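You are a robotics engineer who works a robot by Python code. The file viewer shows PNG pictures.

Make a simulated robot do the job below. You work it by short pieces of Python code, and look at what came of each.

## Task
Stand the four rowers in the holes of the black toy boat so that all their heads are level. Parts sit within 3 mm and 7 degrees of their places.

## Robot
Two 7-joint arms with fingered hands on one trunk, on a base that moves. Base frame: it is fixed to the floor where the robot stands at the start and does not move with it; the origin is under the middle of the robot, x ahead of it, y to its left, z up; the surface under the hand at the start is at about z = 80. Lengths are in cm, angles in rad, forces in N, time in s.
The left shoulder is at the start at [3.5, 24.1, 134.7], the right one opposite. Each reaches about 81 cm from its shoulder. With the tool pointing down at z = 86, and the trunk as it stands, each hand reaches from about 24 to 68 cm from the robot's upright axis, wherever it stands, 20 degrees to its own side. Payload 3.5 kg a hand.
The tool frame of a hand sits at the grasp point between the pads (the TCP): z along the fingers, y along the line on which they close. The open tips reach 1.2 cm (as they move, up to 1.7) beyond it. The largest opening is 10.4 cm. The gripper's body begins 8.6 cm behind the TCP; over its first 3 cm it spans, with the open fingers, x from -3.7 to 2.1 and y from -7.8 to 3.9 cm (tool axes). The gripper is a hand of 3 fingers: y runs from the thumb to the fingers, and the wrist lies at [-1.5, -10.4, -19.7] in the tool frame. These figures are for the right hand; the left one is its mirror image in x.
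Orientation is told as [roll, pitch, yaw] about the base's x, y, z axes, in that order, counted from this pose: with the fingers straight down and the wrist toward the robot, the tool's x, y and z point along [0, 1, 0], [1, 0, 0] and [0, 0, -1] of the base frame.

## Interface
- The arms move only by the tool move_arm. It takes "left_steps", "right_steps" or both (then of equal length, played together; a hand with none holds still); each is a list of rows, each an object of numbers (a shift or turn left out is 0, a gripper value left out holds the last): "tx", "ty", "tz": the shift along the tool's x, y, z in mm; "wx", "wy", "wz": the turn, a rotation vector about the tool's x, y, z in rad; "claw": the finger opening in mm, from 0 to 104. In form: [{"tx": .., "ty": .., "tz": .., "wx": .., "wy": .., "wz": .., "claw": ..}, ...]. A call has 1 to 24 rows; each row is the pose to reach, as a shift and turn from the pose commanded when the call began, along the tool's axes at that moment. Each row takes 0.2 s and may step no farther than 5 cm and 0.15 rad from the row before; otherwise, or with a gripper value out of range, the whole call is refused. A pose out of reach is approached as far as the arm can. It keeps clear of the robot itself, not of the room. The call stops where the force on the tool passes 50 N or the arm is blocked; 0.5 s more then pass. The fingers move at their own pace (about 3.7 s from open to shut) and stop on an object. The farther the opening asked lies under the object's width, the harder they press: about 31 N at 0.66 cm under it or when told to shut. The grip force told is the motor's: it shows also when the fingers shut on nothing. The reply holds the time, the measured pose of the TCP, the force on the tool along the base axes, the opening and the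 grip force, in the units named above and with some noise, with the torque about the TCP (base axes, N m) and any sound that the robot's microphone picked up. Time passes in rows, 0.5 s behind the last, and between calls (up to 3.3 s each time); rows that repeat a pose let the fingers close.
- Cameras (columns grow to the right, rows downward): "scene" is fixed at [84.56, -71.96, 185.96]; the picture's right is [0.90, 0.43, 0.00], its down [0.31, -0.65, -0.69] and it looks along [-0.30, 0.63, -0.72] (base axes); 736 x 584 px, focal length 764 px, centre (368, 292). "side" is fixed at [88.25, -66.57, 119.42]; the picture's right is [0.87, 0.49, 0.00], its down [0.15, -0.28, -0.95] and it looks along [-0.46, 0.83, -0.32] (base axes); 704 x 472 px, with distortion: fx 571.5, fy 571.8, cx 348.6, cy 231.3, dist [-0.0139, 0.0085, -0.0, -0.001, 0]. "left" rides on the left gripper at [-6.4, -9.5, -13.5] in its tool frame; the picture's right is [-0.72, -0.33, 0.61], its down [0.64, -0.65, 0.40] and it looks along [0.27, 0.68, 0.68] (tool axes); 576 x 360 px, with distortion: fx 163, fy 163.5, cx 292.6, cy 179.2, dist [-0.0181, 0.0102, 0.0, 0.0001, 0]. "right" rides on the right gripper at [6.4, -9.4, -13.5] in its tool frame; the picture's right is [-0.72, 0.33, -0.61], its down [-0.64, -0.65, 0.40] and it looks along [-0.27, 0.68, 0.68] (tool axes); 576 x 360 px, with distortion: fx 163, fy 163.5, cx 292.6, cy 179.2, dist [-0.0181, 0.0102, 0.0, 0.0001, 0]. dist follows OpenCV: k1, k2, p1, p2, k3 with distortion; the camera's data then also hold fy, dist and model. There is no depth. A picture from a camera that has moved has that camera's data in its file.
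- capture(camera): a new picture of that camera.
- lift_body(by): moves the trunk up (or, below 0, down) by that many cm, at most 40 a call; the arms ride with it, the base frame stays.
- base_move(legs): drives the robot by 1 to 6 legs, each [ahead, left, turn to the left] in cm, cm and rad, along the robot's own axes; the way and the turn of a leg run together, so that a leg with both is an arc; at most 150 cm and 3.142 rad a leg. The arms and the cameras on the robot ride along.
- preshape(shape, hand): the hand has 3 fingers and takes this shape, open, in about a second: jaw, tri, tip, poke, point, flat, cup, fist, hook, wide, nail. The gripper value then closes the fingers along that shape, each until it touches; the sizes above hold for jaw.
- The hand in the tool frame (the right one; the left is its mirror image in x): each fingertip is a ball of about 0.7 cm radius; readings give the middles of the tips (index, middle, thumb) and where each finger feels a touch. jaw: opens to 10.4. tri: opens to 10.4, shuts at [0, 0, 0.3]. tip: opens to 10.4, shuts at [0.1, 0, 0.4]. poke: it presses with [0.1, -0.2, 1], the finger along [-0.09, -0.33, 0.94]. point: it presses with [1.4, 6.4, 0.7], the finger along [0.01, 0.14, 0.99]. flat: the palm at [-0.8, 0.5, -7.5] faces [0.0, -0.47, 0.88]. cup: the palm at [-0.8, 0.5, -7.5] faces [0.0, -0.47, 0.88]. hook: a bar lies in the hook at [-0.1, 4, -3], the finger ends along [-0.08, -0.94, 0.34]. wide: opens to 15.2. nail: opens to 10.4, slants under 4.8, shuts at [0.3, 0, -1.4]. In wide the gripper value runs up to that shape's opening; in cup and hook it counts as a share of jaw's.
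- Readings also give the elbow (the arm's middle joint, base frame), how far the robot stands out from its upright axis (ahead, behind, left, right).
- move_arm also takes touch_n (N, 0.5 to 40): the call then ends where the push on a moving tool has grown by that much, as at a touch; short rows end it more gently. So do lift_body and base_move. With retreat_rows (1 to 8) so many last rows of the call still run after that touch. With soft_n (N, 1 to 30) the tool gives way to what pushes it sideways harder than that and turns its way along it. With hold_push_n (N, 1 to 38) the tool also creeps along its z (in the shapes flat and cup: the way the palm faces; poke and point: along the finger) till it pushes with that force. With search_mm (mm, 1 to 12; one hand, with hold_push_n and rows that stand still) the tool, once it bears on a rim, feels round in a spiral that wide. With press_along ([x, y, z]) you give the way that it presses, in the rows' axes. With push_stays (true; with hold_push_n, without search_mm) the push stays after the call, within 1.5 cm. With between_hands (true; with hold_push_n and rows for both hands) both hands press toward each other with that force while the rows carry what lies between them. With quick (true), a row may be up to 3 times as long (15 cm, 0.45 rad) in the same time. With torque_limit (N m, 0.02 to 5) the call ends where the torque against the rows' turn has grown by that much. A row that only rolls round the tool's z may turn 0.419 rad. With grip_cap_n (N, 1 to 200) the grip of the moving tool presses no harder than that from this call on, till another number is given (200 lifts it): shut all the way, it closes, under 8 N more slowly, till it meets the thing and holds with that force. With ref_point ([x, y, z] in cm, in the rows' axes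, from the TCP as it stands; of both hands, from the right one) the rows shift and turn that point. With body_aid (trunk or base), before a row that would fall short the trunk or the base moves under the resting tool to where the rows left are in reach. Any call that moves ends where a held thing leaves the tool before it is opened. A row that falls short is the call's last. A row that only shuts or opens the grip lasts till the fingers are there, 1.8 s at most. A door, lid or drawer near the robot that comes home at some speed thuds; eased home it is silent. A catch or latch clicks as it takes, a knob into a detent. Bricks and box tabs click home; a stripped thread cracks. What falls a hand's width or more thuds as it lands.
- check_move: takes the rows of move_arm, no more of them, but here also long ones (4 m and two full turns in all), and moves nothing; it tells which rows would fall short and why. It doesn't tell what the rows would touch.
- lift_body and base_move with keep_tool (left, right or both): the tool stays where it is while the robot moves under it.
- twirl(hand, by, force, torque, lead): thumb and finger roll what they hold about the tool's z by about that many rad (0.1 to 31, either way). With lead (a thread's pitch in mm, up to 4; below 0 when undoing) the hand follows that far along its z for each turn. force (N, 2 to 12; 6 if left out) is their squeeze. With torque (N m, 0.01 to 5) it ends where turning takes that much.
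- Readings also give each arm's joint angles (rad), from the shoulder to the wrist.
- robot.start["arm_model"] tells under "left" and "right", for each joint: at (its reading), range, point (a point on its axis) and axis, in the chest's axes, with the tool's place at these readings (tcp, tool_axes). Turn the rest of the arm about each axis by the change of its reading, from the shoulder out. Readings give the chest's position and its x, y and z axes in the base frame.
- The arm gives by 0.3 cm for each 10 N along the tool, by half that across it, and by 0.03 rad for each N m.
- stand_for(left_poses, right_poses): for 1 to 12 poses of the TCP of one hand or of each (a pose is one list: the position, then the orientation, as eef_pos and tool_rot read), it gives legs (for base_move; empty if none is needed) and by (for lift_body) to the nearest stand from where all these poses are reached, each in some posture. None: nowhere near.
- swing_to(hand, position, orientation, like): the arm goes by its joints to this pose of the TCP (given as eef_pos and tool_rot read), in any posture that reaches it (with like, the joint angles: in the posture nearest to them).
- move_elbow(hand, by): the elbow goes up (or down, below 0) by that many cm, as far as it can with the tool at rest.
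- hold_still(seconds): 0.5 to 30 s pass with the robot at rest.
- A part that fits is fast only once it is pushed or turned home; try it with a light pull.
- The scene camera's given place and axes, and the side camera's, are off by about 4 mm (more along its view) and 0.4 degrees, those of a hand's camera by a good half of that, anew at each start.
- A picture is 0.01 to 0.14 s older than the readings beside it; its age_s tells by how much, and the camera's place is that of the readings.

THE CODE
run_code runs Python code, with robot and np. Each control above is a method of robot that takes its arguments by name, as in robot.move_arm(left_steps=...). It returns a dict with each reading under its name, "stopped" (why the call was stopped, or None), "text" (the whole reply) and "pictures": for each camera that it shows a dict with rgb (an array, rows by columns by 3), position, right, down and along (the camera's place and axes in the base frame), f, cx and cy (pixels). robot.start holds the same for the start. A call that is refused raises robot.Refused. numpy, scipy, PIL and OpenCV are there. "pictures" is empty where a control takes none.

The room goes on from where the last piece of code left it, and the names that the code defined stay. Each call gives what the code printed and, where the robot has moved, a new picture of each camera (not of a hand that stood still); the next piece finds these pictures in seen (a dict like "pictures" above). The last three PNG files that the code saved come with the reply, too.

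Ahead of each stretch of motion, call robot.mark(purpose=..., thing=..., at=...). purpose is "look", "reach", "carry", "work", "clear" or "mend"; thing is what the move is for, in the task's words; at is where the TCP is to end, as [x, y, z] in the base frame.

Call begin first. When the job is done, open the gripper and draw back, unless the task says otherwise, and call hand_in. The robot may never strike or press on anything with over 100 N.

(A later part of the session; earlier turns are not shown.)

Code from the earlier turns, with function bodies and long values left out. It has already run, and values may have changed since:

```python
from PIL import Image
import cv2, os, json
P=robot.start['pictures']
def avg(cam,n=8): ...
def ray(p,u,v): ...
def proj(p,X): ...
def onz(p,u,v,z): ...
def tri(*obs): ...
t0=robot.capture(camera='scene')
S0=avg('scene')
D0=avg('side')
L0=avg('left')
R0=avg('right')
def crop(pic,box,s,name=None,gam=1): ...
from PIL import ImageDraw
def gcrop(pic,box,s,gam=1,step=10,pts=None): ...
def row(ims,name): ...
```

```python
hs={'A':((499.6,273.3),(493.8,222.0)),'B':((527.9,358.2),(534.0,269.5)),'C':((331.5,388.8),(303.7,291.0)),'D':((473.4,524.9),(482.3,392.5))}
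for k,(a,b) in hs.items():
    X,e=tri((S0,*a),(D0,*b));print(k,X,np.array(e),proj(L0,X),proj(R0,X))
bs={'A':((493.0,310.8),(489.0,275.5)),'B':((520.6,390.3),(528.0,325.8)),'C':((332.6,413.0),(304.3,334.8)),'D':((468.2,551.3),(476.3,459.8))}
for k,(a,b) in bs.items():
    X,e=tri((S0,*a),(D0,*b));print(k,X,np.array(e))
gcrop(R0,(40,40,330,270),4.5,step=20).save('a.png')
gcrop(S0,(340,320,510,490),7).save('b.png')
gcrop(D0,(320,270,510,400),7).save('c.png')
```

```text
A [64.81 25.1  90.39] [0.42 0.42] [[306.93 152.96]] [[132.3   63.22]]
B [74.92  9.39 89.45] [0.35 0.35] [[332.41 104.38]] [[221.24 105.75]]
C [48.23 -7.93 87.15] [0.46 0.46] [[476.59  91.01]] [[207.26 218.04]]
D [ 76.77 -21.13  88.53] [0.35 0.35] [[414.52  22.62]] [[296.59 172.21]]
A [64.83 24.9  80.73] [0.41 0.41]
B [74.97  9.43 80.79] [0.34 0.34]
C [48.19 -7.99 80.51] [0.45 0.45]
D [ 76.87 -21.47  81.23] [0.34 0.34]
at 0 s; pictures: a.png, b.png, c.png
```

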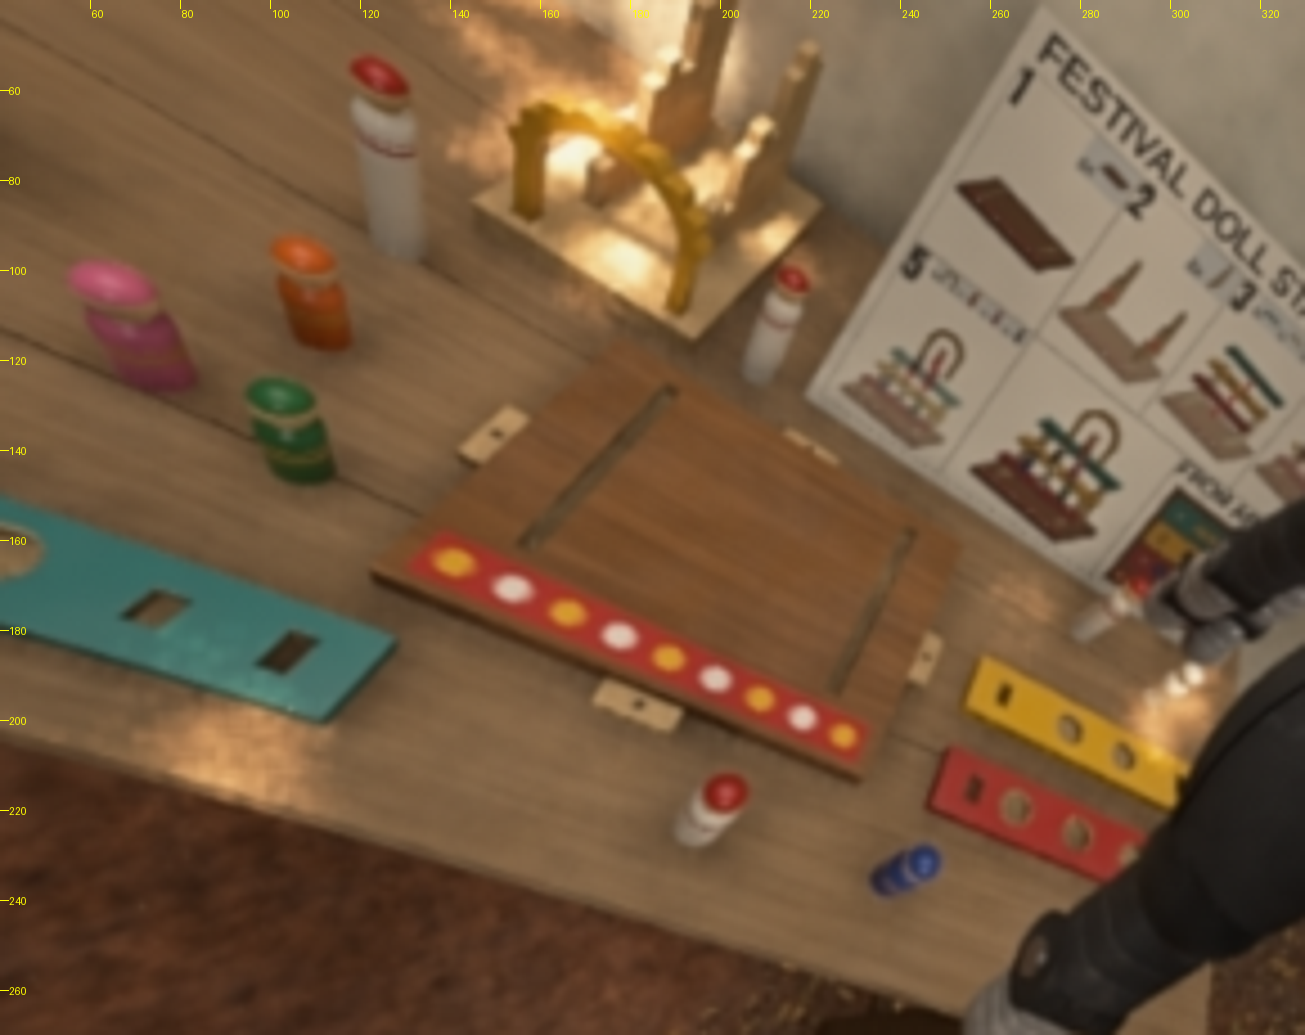

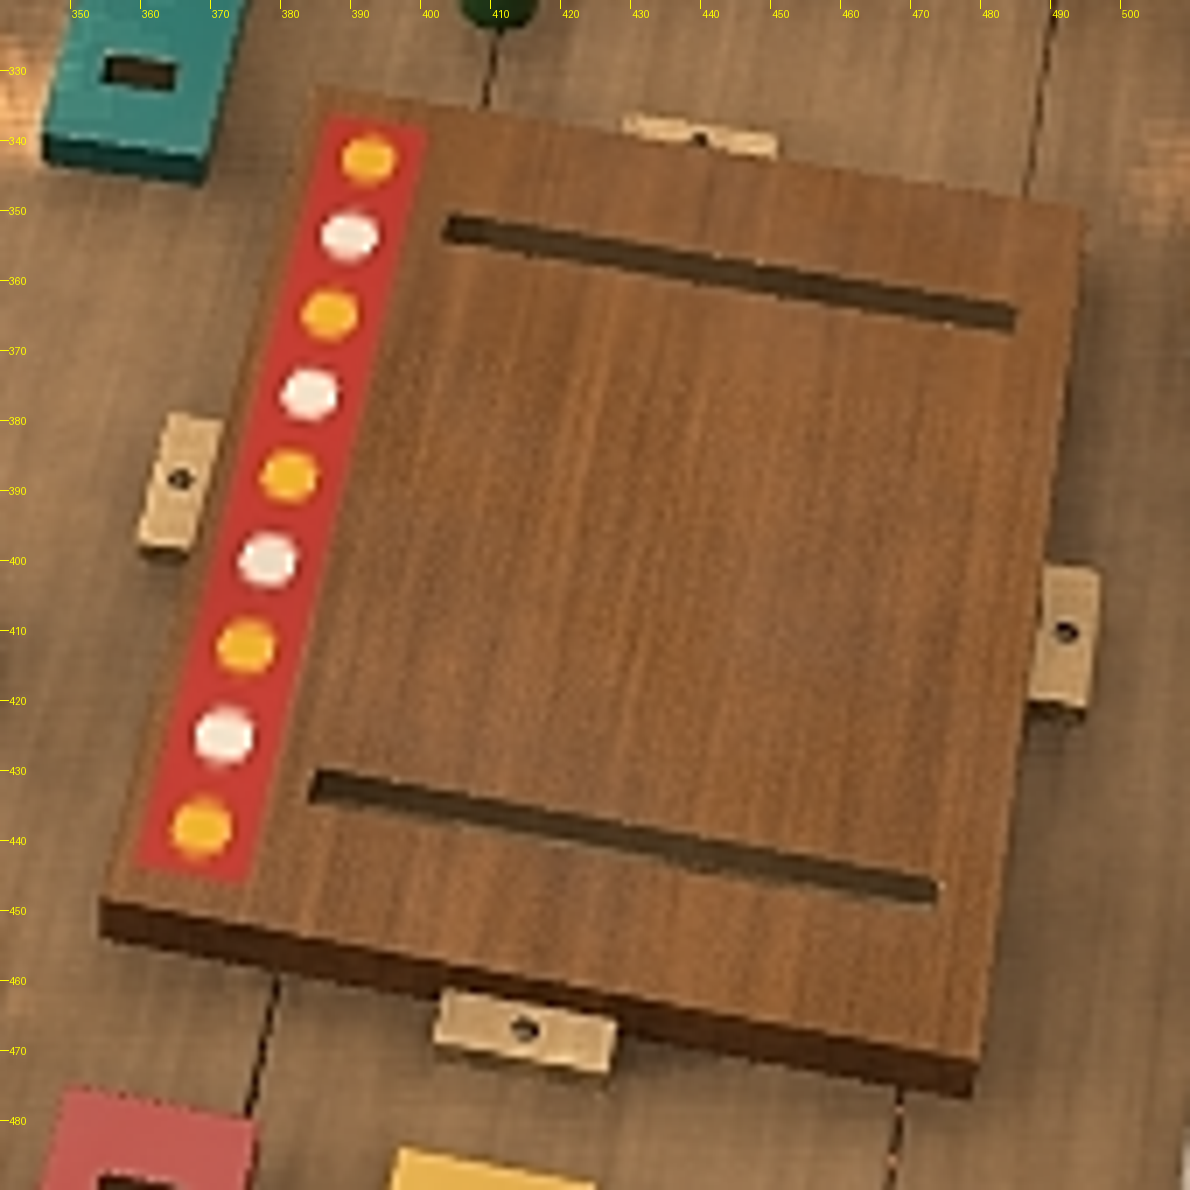

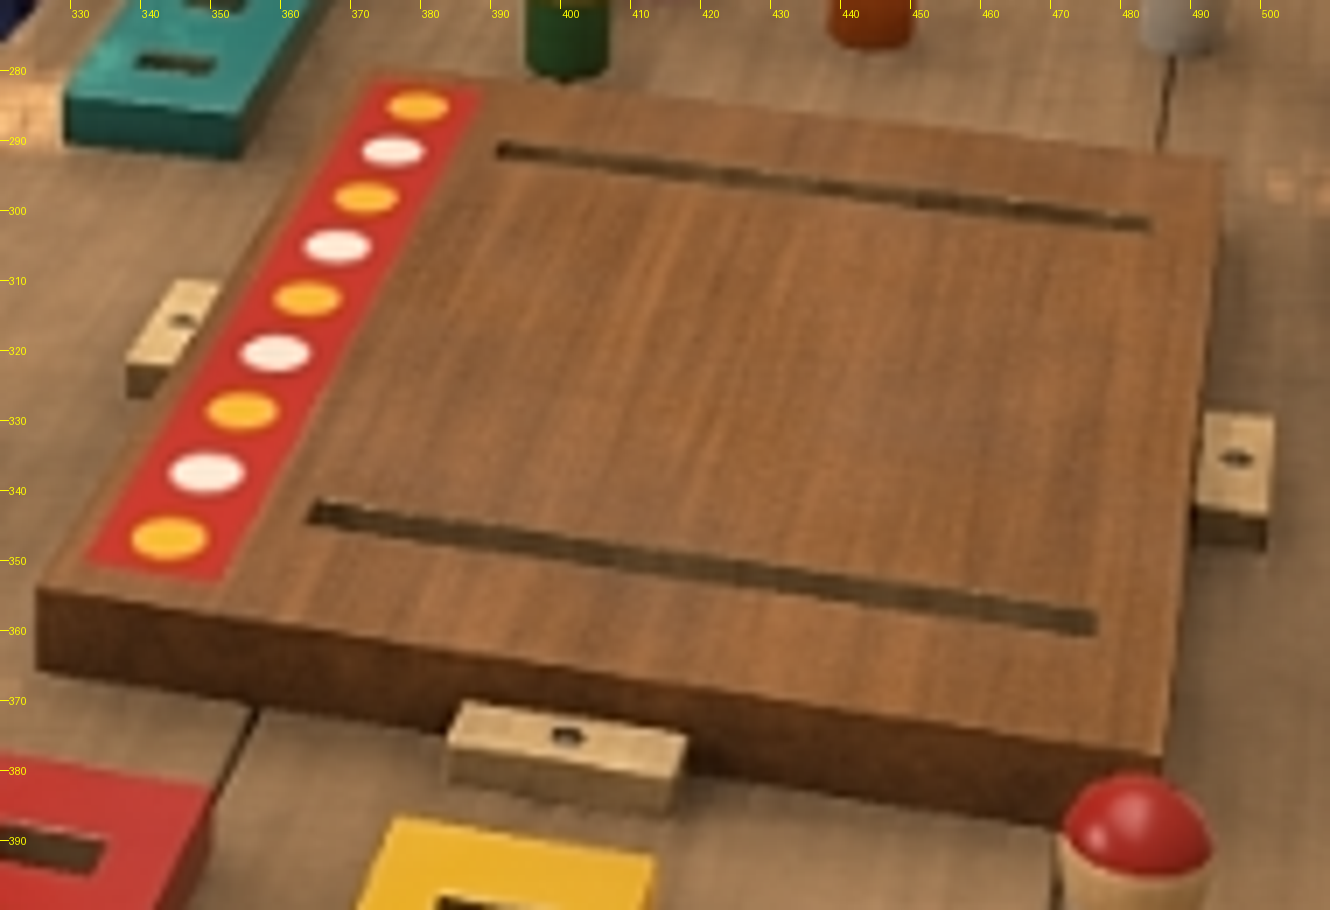

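```python
from scipy.optimize import least_squares
from scipy.spatial.transform import Rotation as Rot
PIC={'S0':(S0,'scene'),'D0':(D0,'side'),'L0':(L0,'left'),'R0':(R0,'right')}
OBS=[]
def add(pn,org,s,d,sig=0.4):
    for k,(x,y) in d.items(): OBS.append([pn,k,org[0]+x/s,org[1]+y/s,sig])
def dots(l): return {'d%d'%i:p for i,p in enumerate(l)}
add('S0',(340,320),7,dots([(368,158),(349,235),(329,313),(309,394),(289,476),(268,559),(246,646),(224,736),(201,828)]),.25)
add('S0',(340,320),7,dict(sl=(180,480),sr=(1066,632),sn=(525,1029),cnl=(100,898),cnr=(980,1058),cfr=(1086,210),t1=(139,73)))
add('D0',(320,270),7,dots([(418,106),(393,151),(366,198),(337,246),(307,298),(276,353),(242,411),(207,472),(169,538)]),.25)
add('D0',(320,270),7,dict(sl=(183,320),sr=(1236,458),sn=(567,736),cnl=(36,587),cnr=(1164,756),cfr=(1226,159),t1=(176,63)))
add('R0',(40,40),4.5,dots([(453,562),(512,588),(567,613),(619,636),(668,658),(715,678),(759,698),(802,717),(843,736)]),.25)
add('R0',(40,40),4.5,dict(sl=(638,705),sf=(497,434),sn=(926,656),t1=(287,652),t2=(156,608),hA=(381,82),hB=(792,283),hC=(724,796),hG=(282,403),hO=(305,261),hP=(115,291)),.5)
add('L0',(280,0),4.5,dots([(484,713),(514,678),(545,642),(576,607),(608,570),(640,534),(673,496),(706,458),(741,418)]),.25)
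add('L0',(280,0),4.5,dict(sl=(660,594),sf=(346,707),t1=(570,798),t2=(519,859),hA=(106,708),hB=(221,492),hC=(857,440),hD=(586,127),hG=(349,775),hO=(227,772),hP=(265,839)),.5)
for k,(a,b) in hs.items():
    OBS.append(['S0','h'+k,*a,.4]);OBS.append(['D0','h'+k,*b,.4])
add('S0',(400,140),6,dict(hG=(74,970),hO=(322,912),hP=(147,838)),.5)
add('D0',(380,160),6,dict(hG=(133,550),hO=(396,526),hP=(214,487)),.5)
CAMS=['scene','side','left','right']
def corr(p,c):
    q=dict(p);M=np.stack([p['right'],p['down'],p['along']],1)
    U,_,Vt=np.linalg.svd(M);M=U@Vt
    q['position']=p['position']+M@c[:3];M=M@Rot.from_rotvec(c[3:6]).as_matrix()
    q['right'],q['down'],q['along']=M.T;return q
CAL={c:np.zeros(6) for c in CAMS};PT={};PC={}
EXTRA=[]
def BA(verbose=True):
    global PT
    names=sorted({o[1] for o in OBS if sum(1 for q in OBS if q[1]==o[1])>1})
    obs=[o for o in OBS if o[1] in names]
    hp=[n for n in PIC if PIC[n][1] in('left','right')]
    X0=[PT[n] if n in PT else tri(*[(corr(PIC[o[0]][0],CAL[PIC[o[0]][1]]),o[2],o[3]) for o in obs if o[1]==n])[0] for n in names]
    x0=np.concatenate([CAL[c] for c in CAMS]+[np.zeros(6*len(hp))]+X0)
    by={pn:[o for o in obs if o[0]==pn] for pn in PIC}
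    def un(x):
        return {c:x[6*i:6*i+6] for i,c in enumerate(CAMS)},{n:x[24+6*i:30+6*i] for i,n in enumerate(hp)},dict(zip(names,x[24+6*len(hp):].reshape(-1,3)))
    def res(x):
        cal,pp,pt=un(x);r=[]
        for pn,os_ in by.items():
            if not os_:continue
            q=corr(PIC[pn][0],cal[PIC[pn][1]]+pp.get(pn,0))
            a=np.array([o[2:5] for o in os_]);r.append(((proj(q,np.array([pt[o[1]] for o in os_]))-a[:,:2])/a[:,2:]).ravel())
        for c in CAMS:
            s=np.array([.3,.3,.5,.006,.006,.006])*(1 if c in('scene','side') else .65);r.append(cal[c]/s)
        for n in hp:r.append(pp[n]/np.array([.04]*3+[.001]*3))
        zs=np.array([pt[n][2] for n in names if n[0]=='d' and n[1].isdigit() or n in('cnl','cnr','cfr')]);r.append((zs-zs.mean())/.03)
        zs=np.array([pt[n][2] for n in names if n in('sl','sr','sn','sf')]);r.append((zs-zs.mean())/.03)
        for f in EXTRA:r.append(np.atleast_1d(f(pt)))
        return np.concatenate(r)
    s=least_squares(res,x0,loss='soft_l1',f_scale=2,x_scale='jac')
    cal,pp,pt=un(s.x);CAL.update(cal);PT=pt
    for pn in PIC:PC[pn]=corr(PIC[pn][0],cal[PIC[pn][1]]+pp.get(pn,0))
    sd=np.sqrt(np.diag(np.linalg.inv(s.jac.T@s.jac)));sp=un(sd)[2]
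    print('cost',s.cost,len(s.fun),len(x0))
    for c in CAMS:print(c,cal[c][:3],np.degrees(cal[c][3:]))
    for n in names:
        if verbose is True or (verbose and any(n.startswith(v) for v in verbose)):print(n,pt[n],sp[n])
    for o in obs:
        e=proj(PC[o[0]],pt[o[1]])[0]-o[2:4]
        if np.linalg.norm(e)>2.5*o[4]:print(' out',o[0],o[1],e)
BA()
print([robot.capture(camera='left')['pictures']['left']['position'] for i in range(3)])
```

```text
cost 7.888672204002271 224 111
scene [ 0.14 -0.18 -0.01] [0.23 0.34 0.05]
side [-0.1   0.12  0.02] [ 0.03  0.08 -0.13]
left [ 0.08  0.02 -0.05] [-0.11 -0.04  0.11]
right [ 0.04 -0.05  0.02] [ 0.01 -0.02 -0.02]
cfr [68.61 16.46 81.65] [0.23 0.23 0.24]
cnl [ 54.82 -12.39  81.65] [0.2  0.17 0.24]
cnr [74.23 -7.8  81.65] [0.22 0.19 0.24]
d0 [51.46 10.23 81.65] [0.2  0.18 0.24]
d1 [52.05  7.73 81.65] [0.2  0.17 0.24]
d2 [52.62  5.22 81.65] [0.2  0.17 0.24]
d3 [53.19  2.74 81.64] [0.2  0.17 0.24]
d4 [53.77  0.24 81.65] [0.2  0.17 0.24]
d5 [54.35 -2.22 81.65] [0.2  0.16 0.24]
d6 [54.92 -4.72 81.65] [0.2  0.16 0.24]
d7 [55.51 -7.21 81.65] [0.2  0.16 0.24]
d8 [56.09 -9.74 81.66] [0.19 0.16 0.24]
hA [64.87 26.83 89.9 ] [0.23 0.22 0.24]
hB [75.04 11.06 88.8 ] [0.23 0.2  0.24]
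hC [48.02 -6.73 86.56] [0.19 0.16 0.23]
hD [ 76.85 -19.93  87.75] [0.22 0.19 0.24]
hG [51.81 18.09 84.91] [0.21 0.2  0.26]
hO [57.76 23.5  84.99] [0.22 0.22 0.26]
hP [51.76 24.17 85.  ] [0.21 0.22 0.26]
sf [58.72 15.02 80.76] [0.24 0.21 0.25]
sl [51.15 -0.36 80.75] [0.2  0.17 0.25]
sn [ 64.67 -10.88  80.76] [0.21 0.18 0.25]
sr [72.17  4.56 80.76] [0.22 0.21 0.25]
t1 [44.71 10.79 81.1 ] [0.2  0.18 0.26]
t2 [43.7  14.67 81.13] [0.21 0.2  0.33]
[array([ 27.28,  20.03, 123.33]), array([ 27.28,  20.03, 123.33]), array([ 27.28,  20.03, 123.33])]
at 0 s; pictures: none, as the robot has not moved
```

```python
gcrop(S0,(436,150,496,270),11,0.7).save('a.png')
gcrop(D0,(425,170,480,256),14,0.7).save('b.png')
gcrop(L0,(240,175,325,280),12,0.7).save('c.png')
```

```text
at 0 s; pictures: a.png, b.png, c.png
```

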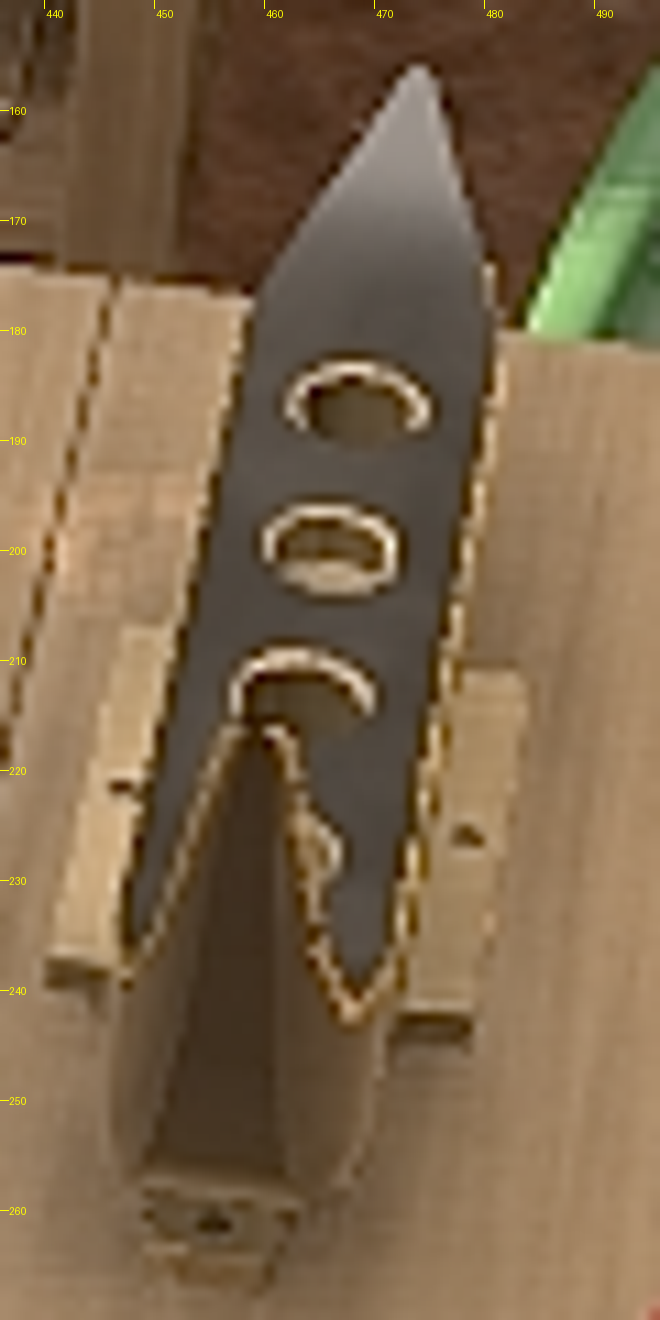

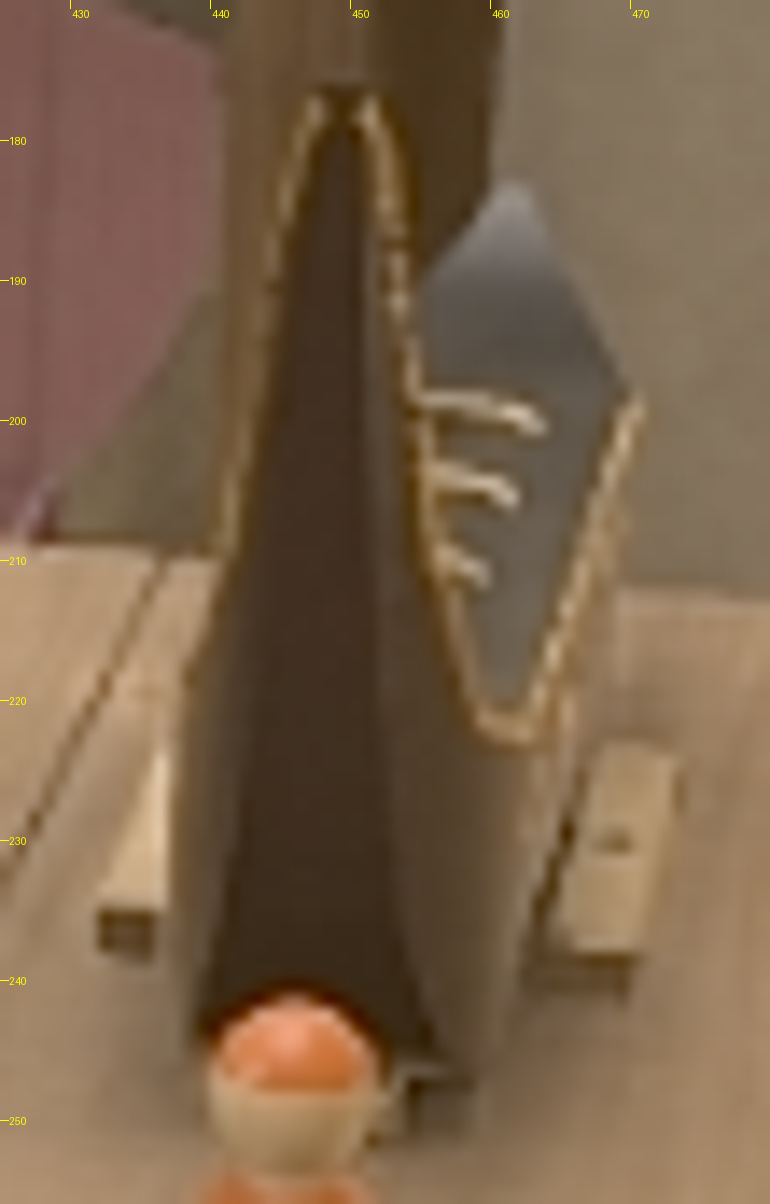

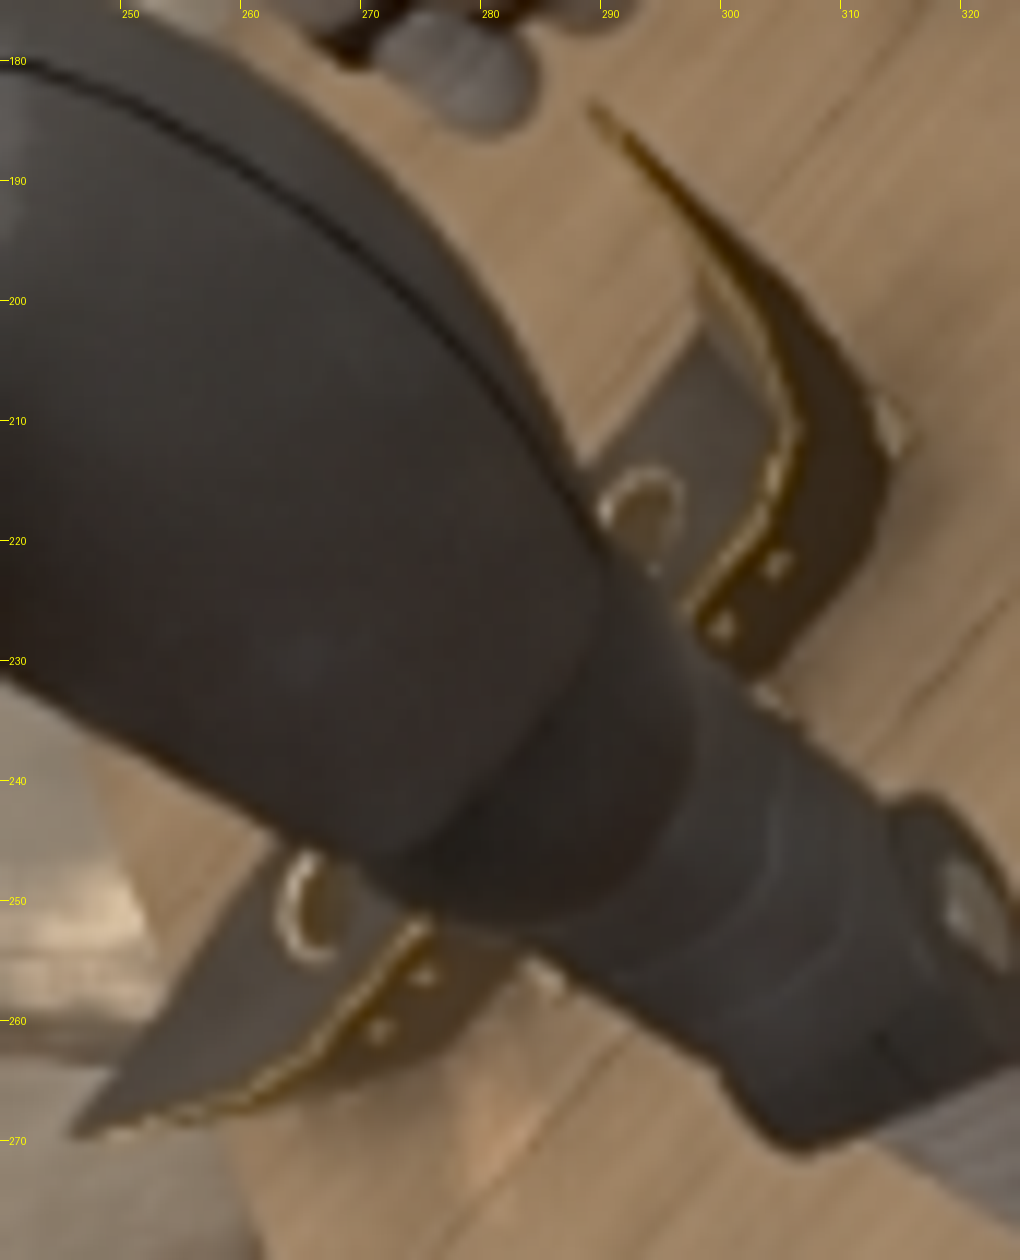

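```python
add('S0',(436,150),11,dict(bow=(419,64),stern=(259,727),H4=(358,405),H3=(331,550),H2=(302,698),H1=(272,851),bsr=(468,835),bsl=(122,788),bsn=(214,1222)),.5)
add('D0',(425,170),14,dict(bow=(513,181),stern=(343,92),bsr=(613,841)),.5)
add('L0',(240,175),12,dict(bow=(69,1136),stern=(592,103),H4=(318,905),H1=(641,516)),.6)
add('R0',(0,0),7,dict(bsn=(88,466)),.6)
BA(['b','st','H','h'])
S=PC['S0'];D=PC['D0']
zd=PT['H4'][2]
for p in [(358,405),(331,550),(302,698),(272,851),(285,407),(432,410)]: print(onz(S,436+p[0]/11,150+p[1]/11,zd))
print('table',[onz(S,*p,80) for p in [(385,168),(640,200),(258,570),(320,370)]])
print('poster base',onz(S,520,404,80),onz(S,497,575,80))
print('poster top',tri((S,654,318),(PC['L0'],282,54),(PC['R0'],271,40)))
print('arch top',tri((S,532,292),(D,531.5,227),(PC['R0'],177,70)))
print('stairs top',tri((S,625,295),(PC['R0'],198,35)))
print('blue',tri((S,320,452),(D,279,340)))
print('white',tri((S,446,585),(D,446,468),(PC['L0'],441.5,8.5)))
```

```text
cost 9.708957642427182 252 129
scene [ 0.18 -0.27 -0.03] [0.18 0.33 0.06]
side [-0.13  0.13 -0.02] [ 0.01  0.13 -0.12]
left [ 0.09  0.01 -0.05] [-0.14 -0.08  0.15]
right [ 0.03 -0.04  0.06] [ 0.02 -0.05  0.01]
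H1 [52.86 40.49 85.46] [0.25 0.32 0.32]
H4 [49.82 53.53 85.36] [0.26 0.4  0.36]
bow [47.86 61.79 87.25] [0.26 0.41 0.3 ]
bsn [53.99 35.63 80.8 ] [0.24 0.31 0.35]
bsr [54.49 48.   80.55] [0.27 0.44 0.34]
hA [64.91 26.87 89.84] [0.23 0.22 0.23]
hB [75.08 11.08 88.75] [0.23 0.2  0.23]
hC [48.03 -6.71 86.51] [0.19 0.16 0.22]
hD [ 76.87 -19.9   87.69] [0.22 0.19 0.23]
hG [51.84 18.13 84.85] [0.21 0.2  0.24]
hO [57.8  23.54 84.93] [0.22 0.21 0.25]
hP [51.78 24.21 84.94] [0.21 0.21 0.25]
stern [54.73 32.27 95.48] [0.23 0.25 0.23]
[49.82 53.53 85.36]
[50.85 49.17 85.36]
[51.85 44.88 85.36]
[52.83 40.61 85.36]
[48.57 52.87 85.36]
[51.15 53.99 85.36]
table [array([28.32, 58.52, 80.  ]), array([83.45, 71.9 , 80.  ]), array([ 50.73, -35.48,  80.  ]), array([41.98,  0.33, 80.  ])]
poster base [75.95  8.31 80.  ] [ 81.86 -21.65  80.  ]
poster top (array([ 90.74,  10.78, 106.22]), [np.float64(0.0489945224145083), np.float64(0.2188103780781487), np.float64(0.17728489228554253)])
arch top (array([71.99, 21.7 , 91.67]), [np.float64(0.9335332501825034), np.float64(0.2065555974675543), np.float64(0.8580338157813929)])
stairs top (array([86.36, 27.5 , 93.34]), [np.float64(0.10719787661867987), np.float64(0.10719787661869146)])
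blue (array([ 51.3 , -17.12,  84.93]), [np.float64(0.03697296798740804), np.float64(0.03697296798742079)])
white (array([ 76.38, -28.45,  85.34]), [np.float64(0.14122034084685078), np.float64(0.14390111372211212), np.float64(0.04858223108823774)])
at 0 s; pictures: none, as the robot has not moved
```

```python
RT0=np.array([[0,1,0],[1,0,0],[0,0,-1.]]).T
def Rof(rpy): return Rot.from_euler('xyz',rpy).as_matrix()@RT0
AM=robot.start['arm_model']
def fk(h,q):
    m=AM[h];R=np.eye(3);t=np.zeros(3);pts=[]
    for i in range(7):
        a=np.array(m['axis'][i]);p=np.array(m['point'][i]);pts.append(R@p+t)
        Ri=Rot.from_rotvec(a/np.linalg.norm(a)*(q[i]-m['at'][i])).as_matrix()
        t=t+R@(p-Ri@p);R=R@Ri
    return R@np.array(m['tcp'])+t,R@np.array(m['tool_axes']).T,pts
CA=np.array(robot.start['chest axes']).T
def ik(h,stand,pos,yaw,dz=0):
    Rz=Rot.from_euler('z',stand[2]).as_matrix();C=Rz@CA;c=np.array([stand[0],stand[1],0])+Rz@np.array([1.72,-.07,134.9+dz])
    p=C.T@(np.array(pos)-c);R=C.T@Rof([0,0,yaw]);rg=np.array(AM[h]['range']);q0=np.array([.7,.4,-.2,1.6,.3,-1.5,.4])
    def f(q):
        a,b,_=fk(h,q);return np.r_[a-p,30*Rot.from_matrix(b@R.T).as_rotvec(),.03*(q-q0)]
    s=least_squares(f,q0,bounds=(rg[:,0]+.03,rg[:,1]-.03));return s.x,np.linalg.norm(s.fun[:6]),C@fk(h,s.x)[2][3]+c
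poses={'C':([48,-6.7,84.3],-.5),'Cu':([48,-6.7,97],-.4),'D':([76.9,-19.9,85.4],-.5),'Du':([75,-19,97],-.5),'B':([75.1,11.1,86.5],.23),'A':([64.9,26.9,87.6],.3),'H1':([52.8,40.6,88.3],.23),'H4':([49.8,53.5,88.3],.23),'H4u':([49.8,53.5,100],.23)}
r=robot.stand_for(left_poses=[p+[0,0,y] for p,y in poses.values()]);print(r)
for st,dz in [((14,-8,-.15),0),((14,-5,-.2),-8),((12,-5,-.3),-8)]:
    print(st,dz)
    for k,(p,y) in poses.items():
        q,e,el=ik('left',st,p,y,dz);print(' ',k,q,round(e,2),el)
```

```text
{'stopped': None, 'text': 'legs: [[15.0, 7.5, 0.0], [0.0, 0.0, -1.047]]\nby: 0.0', 'legs': [[15.0, 7.5, 0.0], [0.0, 0.0, -1.047]], 'by': 0.0, 'pictures': {}}
(14, -8, -0.15) 0
  C [-0.02  0.29 -0.75  1.87 -0.13 -1.05  0.51] 0.0 [ 22.61  21.87 105.31]
  Cu [ 0.12  0.29 -0.79  2.25 -0.1  -1.56  0.59] 0.0 [ 26.46  21.18 105.59]
  D [ 0.99 -0.29 -0.69  0.2   0.3  -0.47  0.21] 4.14 [ 43.85   1.36 120.09]
  Du [ 0.93 -0.21 -0.53  0.74  0.16 -0.98  0.19] 0.0 [ 44.01   3.84 118.33]
  B [ 0.52  0.22 -0.33  1.12 -0.05 -1.01  0.69] 0.0 [ 38.09  18.45 109.85]
  A [ 0.06  0.46  0.03  1.61  0.16 -1.06  0.51] 0.0 [ 26.62  27.92 107.87]
  H1 [-0.33  0.43  0.59  1.73  0.6  -0.98 -0.08] 0.0 [ 16.    30.12 109.01]
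  H4 [-0.21  0.53  0.88  1.31  0.87 -1.02 -0.6 ] 0.0 [ 19.56  32.87 110.3 ]
  H4u [-0.12  0.55  1.08  1.62  0.76 -1.44 -0.5 ] 0.0 [ 21.41  33.15 110.45]
(14, -5, -0.2) -8
  C [ 0.07  0.28 -0.8   2.1  -0.12 -1.37  0.57] 0.0 [26.5  23.47 97.35]
  Cu [ 0.32  0.18 -0.82  2.37 -0.07 -1.91  0.64] 0.0 [32.94 19.08 98.44]
  D [ 1.12 -0.32 -0.59  0.2   0.25 -0.63  0.23] 1.35 [ 45.69   1.92 115.66]
  Du [ 1.   -0.19 -0.53  0.92  0.17 -1.21  0.27] 0.0 [ 45.89   5.61 112.03]
  B [ 0.52  0.27 -0.31  1.43 -0.03 -1.31  0.7 ] 0.0 [ 39.38  21.62 102.03]
  A [ 0.05  0.46  0.12  1.91  0.16 -1.37  0.52] 0.0 [28.   30.54 99.93]
  H1 [-0.31  0.32  0.77  2.05  0.55 -1.31 -0.06] 0.0 [17.13 30.54 99.86]
  H4 [-0.24  0.44  1.08  1.68  0.77 -1.33 -0.47] 0.0 [ 19.61  33.86 101.31]
  H4u [-0.04  0.55  1.23  1.86  0.7  -1.76 -0.43] 0.0 [ 25.06  35.69 102.54]
(12, -5, -0.3) -8
  C [ 0.04  0.33 -0.7   2.13 -0.11 -1.36  0.59] 0.0 [26.92 23.78 97.65]
  Cu [ 0.29  0.24 -0.72  2.4  -0.05 -1.91  0.65] 0.0 [33.15 19.2  98.51]
  D [ 1.13 -0.22 -0.53  0.2   0.26 -0.64  0.21] 0.74 [ 46.09   1.26 115.61]
  Du [ 0.98 -0.08 -0.49  0.98  0.19 -1.24  0.27] 0.0 [ 46.12   5.65 111.26]
  B [ 0.48  0.34 -0.22  1.45  0.   -1.31  0.7 ] 0.0 [ 39.4   21.66 102.05]
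  A [-0.01  0.44  0.27  1.91  0.17 -1.36  0.48] 0.0 [27.85 29.48 99.8 ]
  H1 [-0.33  0.29  0.9   2.03  0.57 -1.31 -0.1 ] 0.0 [17.48 29.63 99.86]
  H4 [-0.28  0.43  1.21  1.64  0.79 -1.32 -0.49] 0.0 [ 20.03  33.33 101.56]
  H4u [-0.08  0.55  1.37  1.82  0.69 -1.76 -0.46] 0.0 [ 25.7   34.96 102.76]
at 0 s; pictures: scene, side
```

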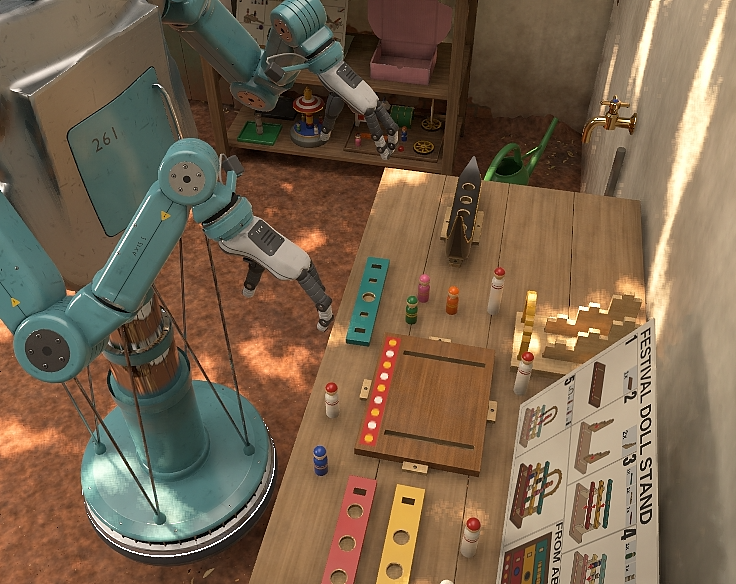

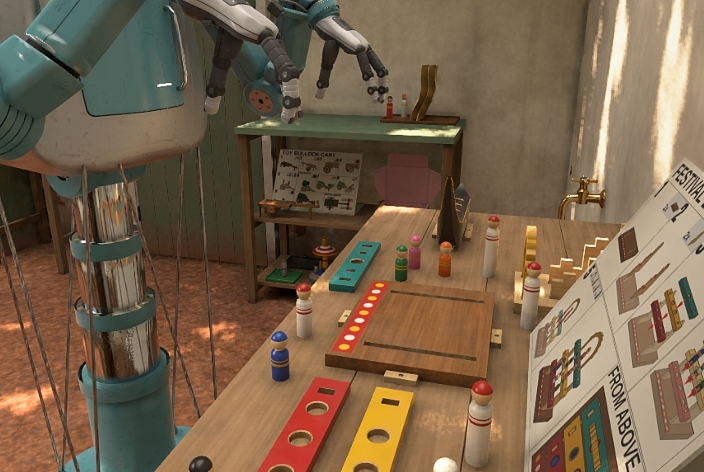

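```python
gcrop(R0,(180,200,480,360),4.5,0.6,step=20).save('a.png')
gcrop(L0,(380,0,576,360),3.5,0.6,step=20).save('b.png')
L=PC['L0'];Rr=PC['R0']
print('leg foot',onz(L,497,166,0))
for p in [(296,293),(425,299),(235,300),(280,275),(222,268)]:
    print(p,[onz(Rr,*p,z) for z in (0,40,80,100)])
print('rod foot',tri((S,247,447),(D,220.5,409)))
print('base rim',[onz(S,*p,22) for p in [(274,450),(82,480),(200,545)]])
for st,dz in [((16,-4,-.5),0),((15,-3,-.6),0),((14,-3,-.6),0)]:
    print(st,dz)
    for k,(p,y) in poses.items():
        q,e,el=ik('left',st,p,y,dz);print(' ',k,q,round(e,2),el)
```

```text
leg foot [ 55.43 -39.24   0.  ]
(296, 293) [array([  66.62, -102.83,    0.  ]), array([ 56.84, -72.09,  40.  ]), array([ 47.06, -41.34,  80.  ]), array([ 42.18, -25.97, 100.  ])]
(425, 299) [array([ 159.03, -354.52,    0.  ]), array([ 119.76, -243.46,   40.  ]), array([  80.5 , -132.41,   80.  ]), array([ 60.87, -76.88, 100.  ])]
(235, 300) [array([ 44.33, -57.43,   0.  ]), array([ 41.66, -41.17,  40.  ]), array([ 39.  , -24.92,  80.  ]), array([ 37.67, -16.79, 100.  ])]
(280, 275) [array([ 71.39, -82.81,   0.  ]), array([ 60.09, -58.45,  40.  ]), array([ 48.79, -34.1 ,  80.  ]), array([ 43.14, -21.92, 100.  ])]
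(222, 268) [array([ 55.6 , -39.01,   0.  ]), array([ 49.34, -28.63,  40.  ]), array([ 43.08, -18.25,  80.  ]), array([ 39.95, -13.06, 100.  ])]
rod foot (array([32.05, -9.41, 63.18]), [np.float64(1.0801038039467532), np.float64(1.0801038039467468)])
base rim [array([20. , 12.5, 22. ]), array([-17.61, -14.48,  22.  ]), array([ 17.35, -16.25,  22.  ])]
(16, -4, -0.5) 0
  C [-0.25  0.34 -0.64  2.03 -0.37 -1.11  0.81] 0.0 [ 29.44  25.62 106.38]
  Cu [-0.1   0.36 -0.72  2.42 -0.33 -1.65  0.81] 0.0 [ 33.15  23.9  105.88]
  D [ 0.72  0.03 -0.45  0.76  0.05 -0.78  0.41] 0.0 [ 48.88   4.86 112.88]
  Du [ 0.65  0.14 -0.46  1.35  0.12 -1.26  0.43] 0.0 [ 49.14   8.65 111.66]
  B [ 0.09  0.37  0.01  1.6  -0.09 -1.17  0.81] 0.0 [ 39.6   22.78 106.83]
  A [-0.36  0.21  0.55  1.94  0.12 -1.08  0.44] 0.0 [ 26.52  26.53 107.02]
  H1 [-0.68  0.08  0.99  1.92  0.72 -0.9  -0.16] 0.0 [ 16.89  28.4  111.31]
  H4 [-0.55  0.22  1.36  1.48  1.02 -1.04 -0.71] 0.0 [ 21.66  31.   110.58]
  H4u [-0.49  0.27  1.61  1.77  0.94 -1.46 -0.57] 0.0 [ 23.25  31.61 110.45]
(15, -3, -0.6) 0
  C [-0.29  0.34 -0.57  2.04 -0.38 -1.12  0.86] 0.0 [ 30.52  25.98 106.73]
  Cu [-0.15  0.37 -0.64  2.45 -0.34 -1.66  0.84] 0.0 [ 34.11  24.22 106.17]
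  D [ 0.66  0.12 -0.4   0.86  0.06 -0.82  0.44] 0.0 [ 49.25   5.62 111.93]
  Du [ 0.61  0.22 -0.39  1.41  0.13 -1.28  0.45] 0.0 [ 49.78   9.05 111.25]
  B [ 0.01  0.37  0.13  1.64 -0.08 -1.18  0.81] 0.0 [ 39.57  22.74 106.72]
  A [-0.4   0.16  0.66  1.95  0.14 -1.07  0.42] 0.0 [ 26.5   25.99 107.18]
  H1 [-0.73  0.02  1.05  1.91  0.76 -0.86 -0.16] 0.0 [ 16.96  28.56 112.22]
  H4 [-0.6   0.17  1.44  1.46  1.07 -1.02 -0.72] 0.0 [ 21.82  30.95 111.21]
  H4u [-0.57  0.21  1.69  1.76  0.99 -1.41 -0.56] 0.0 [ 22.71  31.65 111.35]
(14, -3, -0.6) 0
  C [-0.28  0.34 -0.54  2.03 -0.35 -1.11  0.83] 0.0 [ 29.86  25.76 106.63]
  Cu [-0.14  0.37 -0.61  2.44 -0.31 -1.65  0.83] 0.0 [ 33.51  24.1  106.17]
  D [ 0.7   0.11 -0.39  0.78  0.08 -0.78  0.41] 0.0 [ 48.91   4.96 112.73]
  Du [ 0.63  0.22 -0.39  1.36  0.14 -1.26  0.44] 0.0 [ 49.24   8.74 111.69]
  B [ 0.04  0.38  0.12  1.6  -0.07 -1.17  0.8 ] 0.0 [ 39.5   22.57 106.95]
  A [-0.38  0.18  0.66  1.92  0.14 -1.08  0.42] 0.0 [ 26.5   26.13 107.07]
  H1 [-0.7   0.04  1.05  1.9   0.74 -0.88 -0.15] 0.0 [ 16.81  28.74 111.8 ]
  H4 [-0.59  0.19  1.42  1.45  1.05 -1.02 -0.7 ] 0.0 [ 21.46  31.24 111.16]
  H4u [-0.56  0.23  1.68  1.75  0.97 -1.42 -0.55] 0.0 [ 22.48  31.88 111.24]
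at 0 s; pictures: a.png, b.png
```

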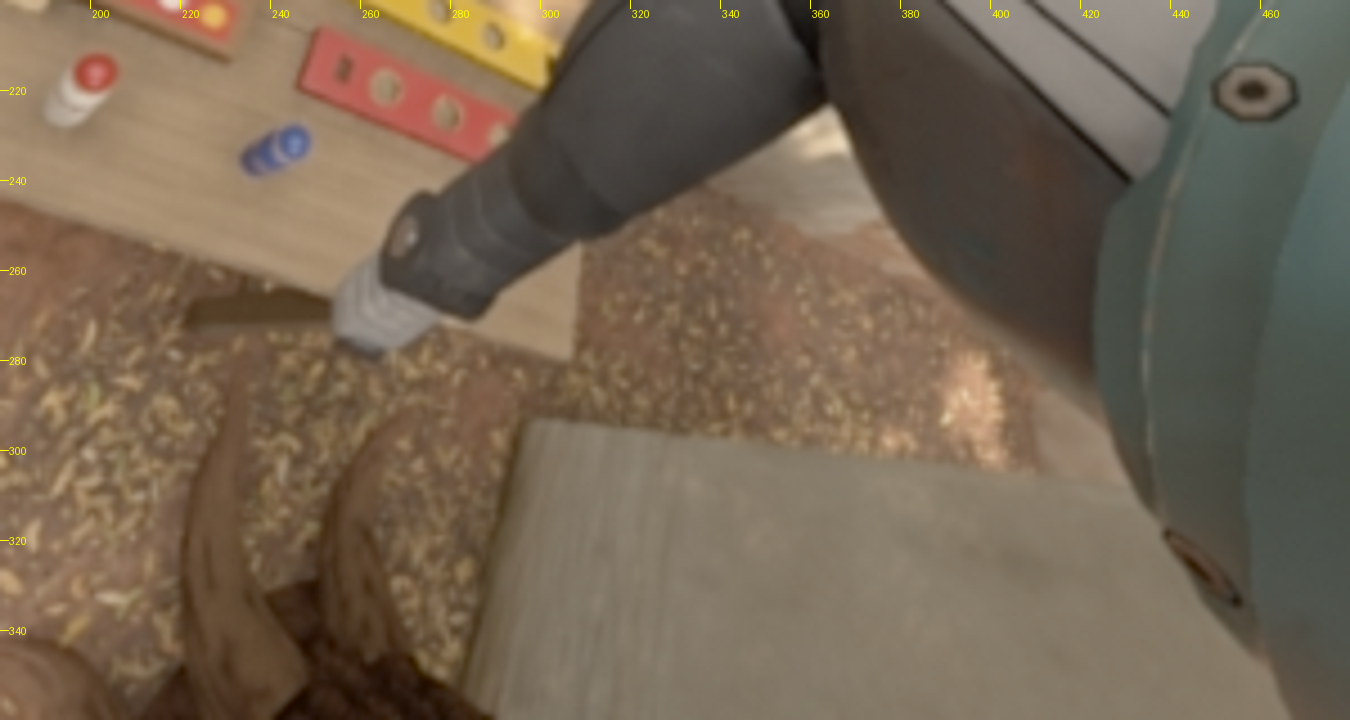

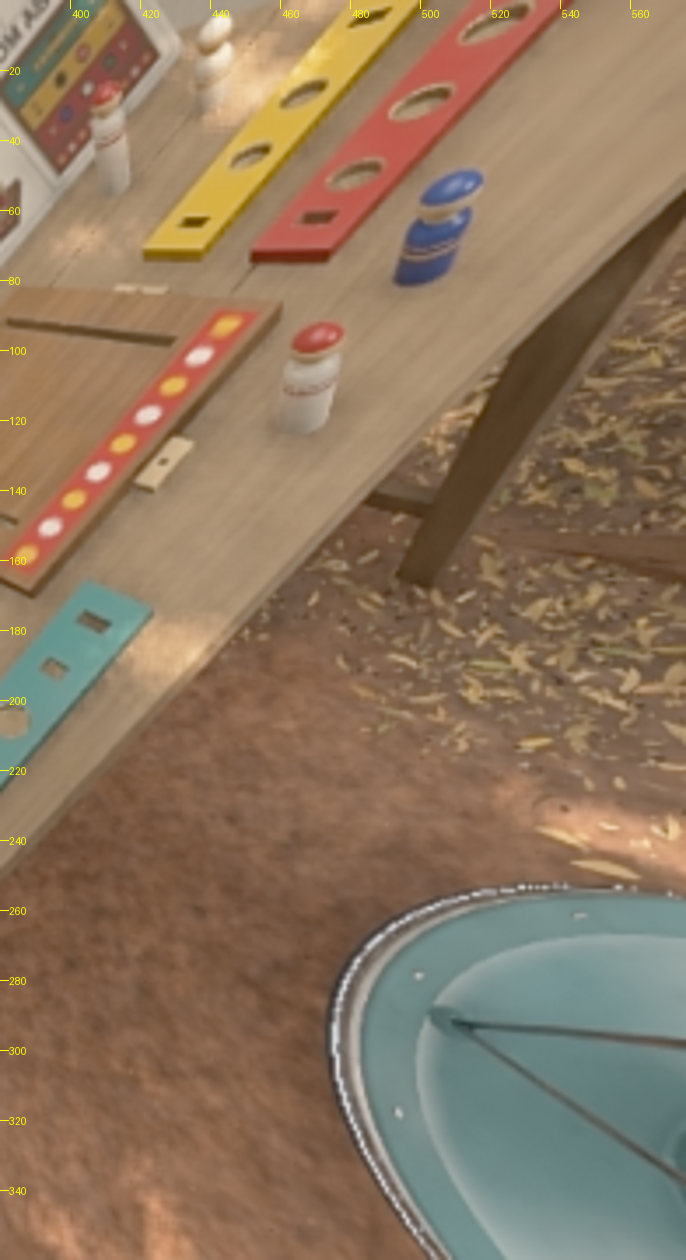

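```python
robot.mark(purpose='reach',thing='shortest rower',at=[48.0,-6.7,84.3])
r=robot.base_move(legs=[[17,0,-0.5]]);print(r['text']);last=r
```

```text
time_s: 2.1
left_eef_pos: [61.18, 1.44, 109.83]
left_tool_rot: [0.0, 0.0, -0.499]
left_wrist_force: [-0.4, 0.2, -0.1]
left_torque: [-0.04, 0.01, 0.02]
left_finger_gap: 10.35
left_finger_force: 0.0
left_shape: jaw
left_fingertips: [[-0.64, 5.79, 0.32], [1.1, 5.88, 0.46], [-0.03, -5.9, 0.28]]
left_joint angles: [0.201, 0.504, -0.035, 2.506, 0.45, -1.913, 0.447]
left_elbow: [44.01, 24.75, 108.93]
right_eef_pos: [49.96, -37.3, 111.72]
right_tool_rot: [-0.002, 0.002, -0.5]
right_wrist_force: [0.6, -0.2, -0.5]
right_torque: [-0.01, 0.02, -0.01]
right_finger_gap: 10.38
right_finger_force: 0.2
right_shape: jaw
right_fingertips: [[0.57, 5.77, 0.36], [-1.01, 5.93, 0.41], [0.04, -5.92, 0.2]]
right_joint angles: [0.663, 0.257, -0.553, 2.133, 0.222, -1.965, 0.66]
right_elbow: [21.55, -41.46, 112.05]
trunk travel left (down, up): [-44.2, 31.2]
robot x, y, heading: [15.71, -4.15, -0.503]
stands out: [53.1, 24.0, 45.4, 36.9]
chest position: [17.63, -4.88, 134.88]
chest axes: [[0.8769, -0.4788, -0.0426], [0.4792, 0.8777, 0.0001], [0.0374, -0.0205, 0.9991]]
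at 2 s; pictures: scene, right, left, side
```

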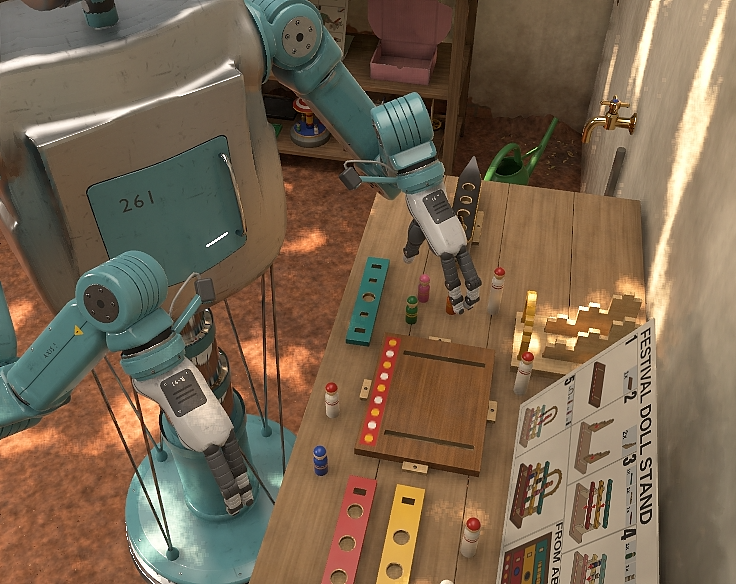

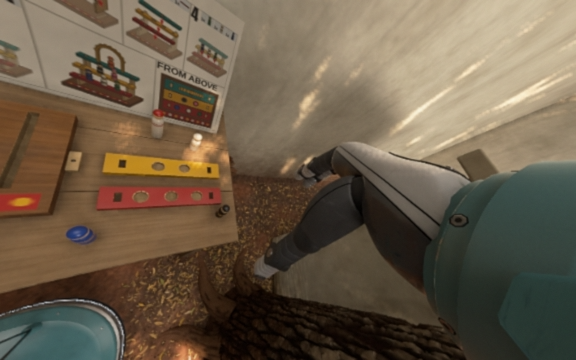

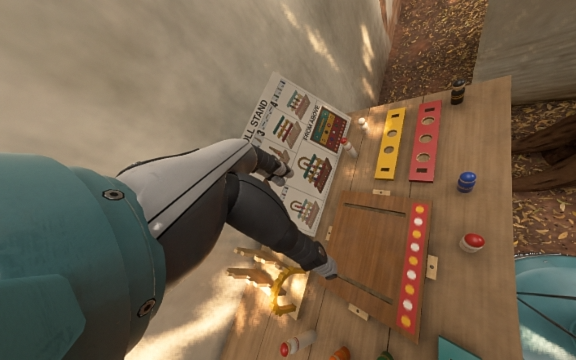

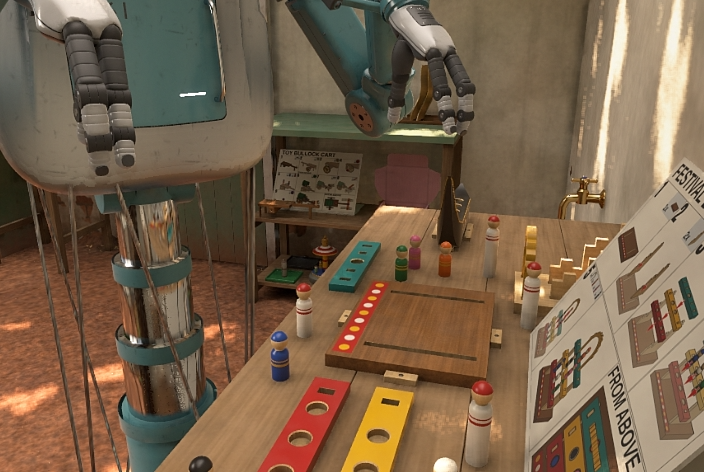

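```python
def newpic(name,cam,n=6):
    p=avg(cam,n);PIC[name]=(p,cam);PC[name]=corr(p,CAL[cam]);return PC[name]
def rect(p,c,z,half,res=0.02):
    g=np.arange(-half,half+1e-9,res);X,Y=np.meshgrid(g,g)
    W=np.stack([c[0]-Y.ravel(),c[1]-X.ravel(),np.full(X.size,z)],1)   # up = +x, left = +y
    uv=proj(p,W)-.5
    return cv2.remap(p['f32'].astype(np.float32),uv[:,0].reshape(X.shape).astype(np.float32),uv[:,1].reshape(X.shape).astype(np.float32),cv2.INTER_CUBIC),W.reshape(X.shape+(3,))
from scipy import ndimage as ndi
def autodots(name,ids=range(9)):
    global OBS
    p=PC[name]
    for i in ids:
        n='d%d'%i;X=PT[n];im,W=rect(p,X,X[2],1.2)
        g=im[...,1];hi=np.percentile(g,90);lo=np.percentile(g,30);m=g>(hi+lo)/2
        lab,k=ndi.label(m);l=lab[60,60]
        if l==0:continue
        m=lab==l;dia=2*np.sqrt(m.sum()/np.pi)*.02
        if not 1.2<dia<1.7: print(name,n,'skip',dia);continue
        c=W[m].mean(0);uv=proj(p,c)[0]
        OBS[:]=[o for o in OBS if not(o[0]==name and o[1]==n)];OBS.append([name,n,*uv,.2])
L1=newpic('L1','left');R1=newpic('R1','right')
for n in ['S0','D0','L0','R0','L1']:autodots(n)
allp=lambda p:proj(p,np.array(list(PT.values())))
gcrop(L1,(310,100,500,345),5,step=20,pts=allp(L1)).save('a.png')
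gcrop(R1,(40,95,240,255),6,step=20,pts=allp(R1)).save('b.png')
row([gcrop(L1,b,12,pts=allp(L1)) for b in [(455,222,490,262),(332,130,362,165),(275,320,320,360)]],'c.png')
```

```text
at 2 s; pictures: a.png, b.png, c.png
```

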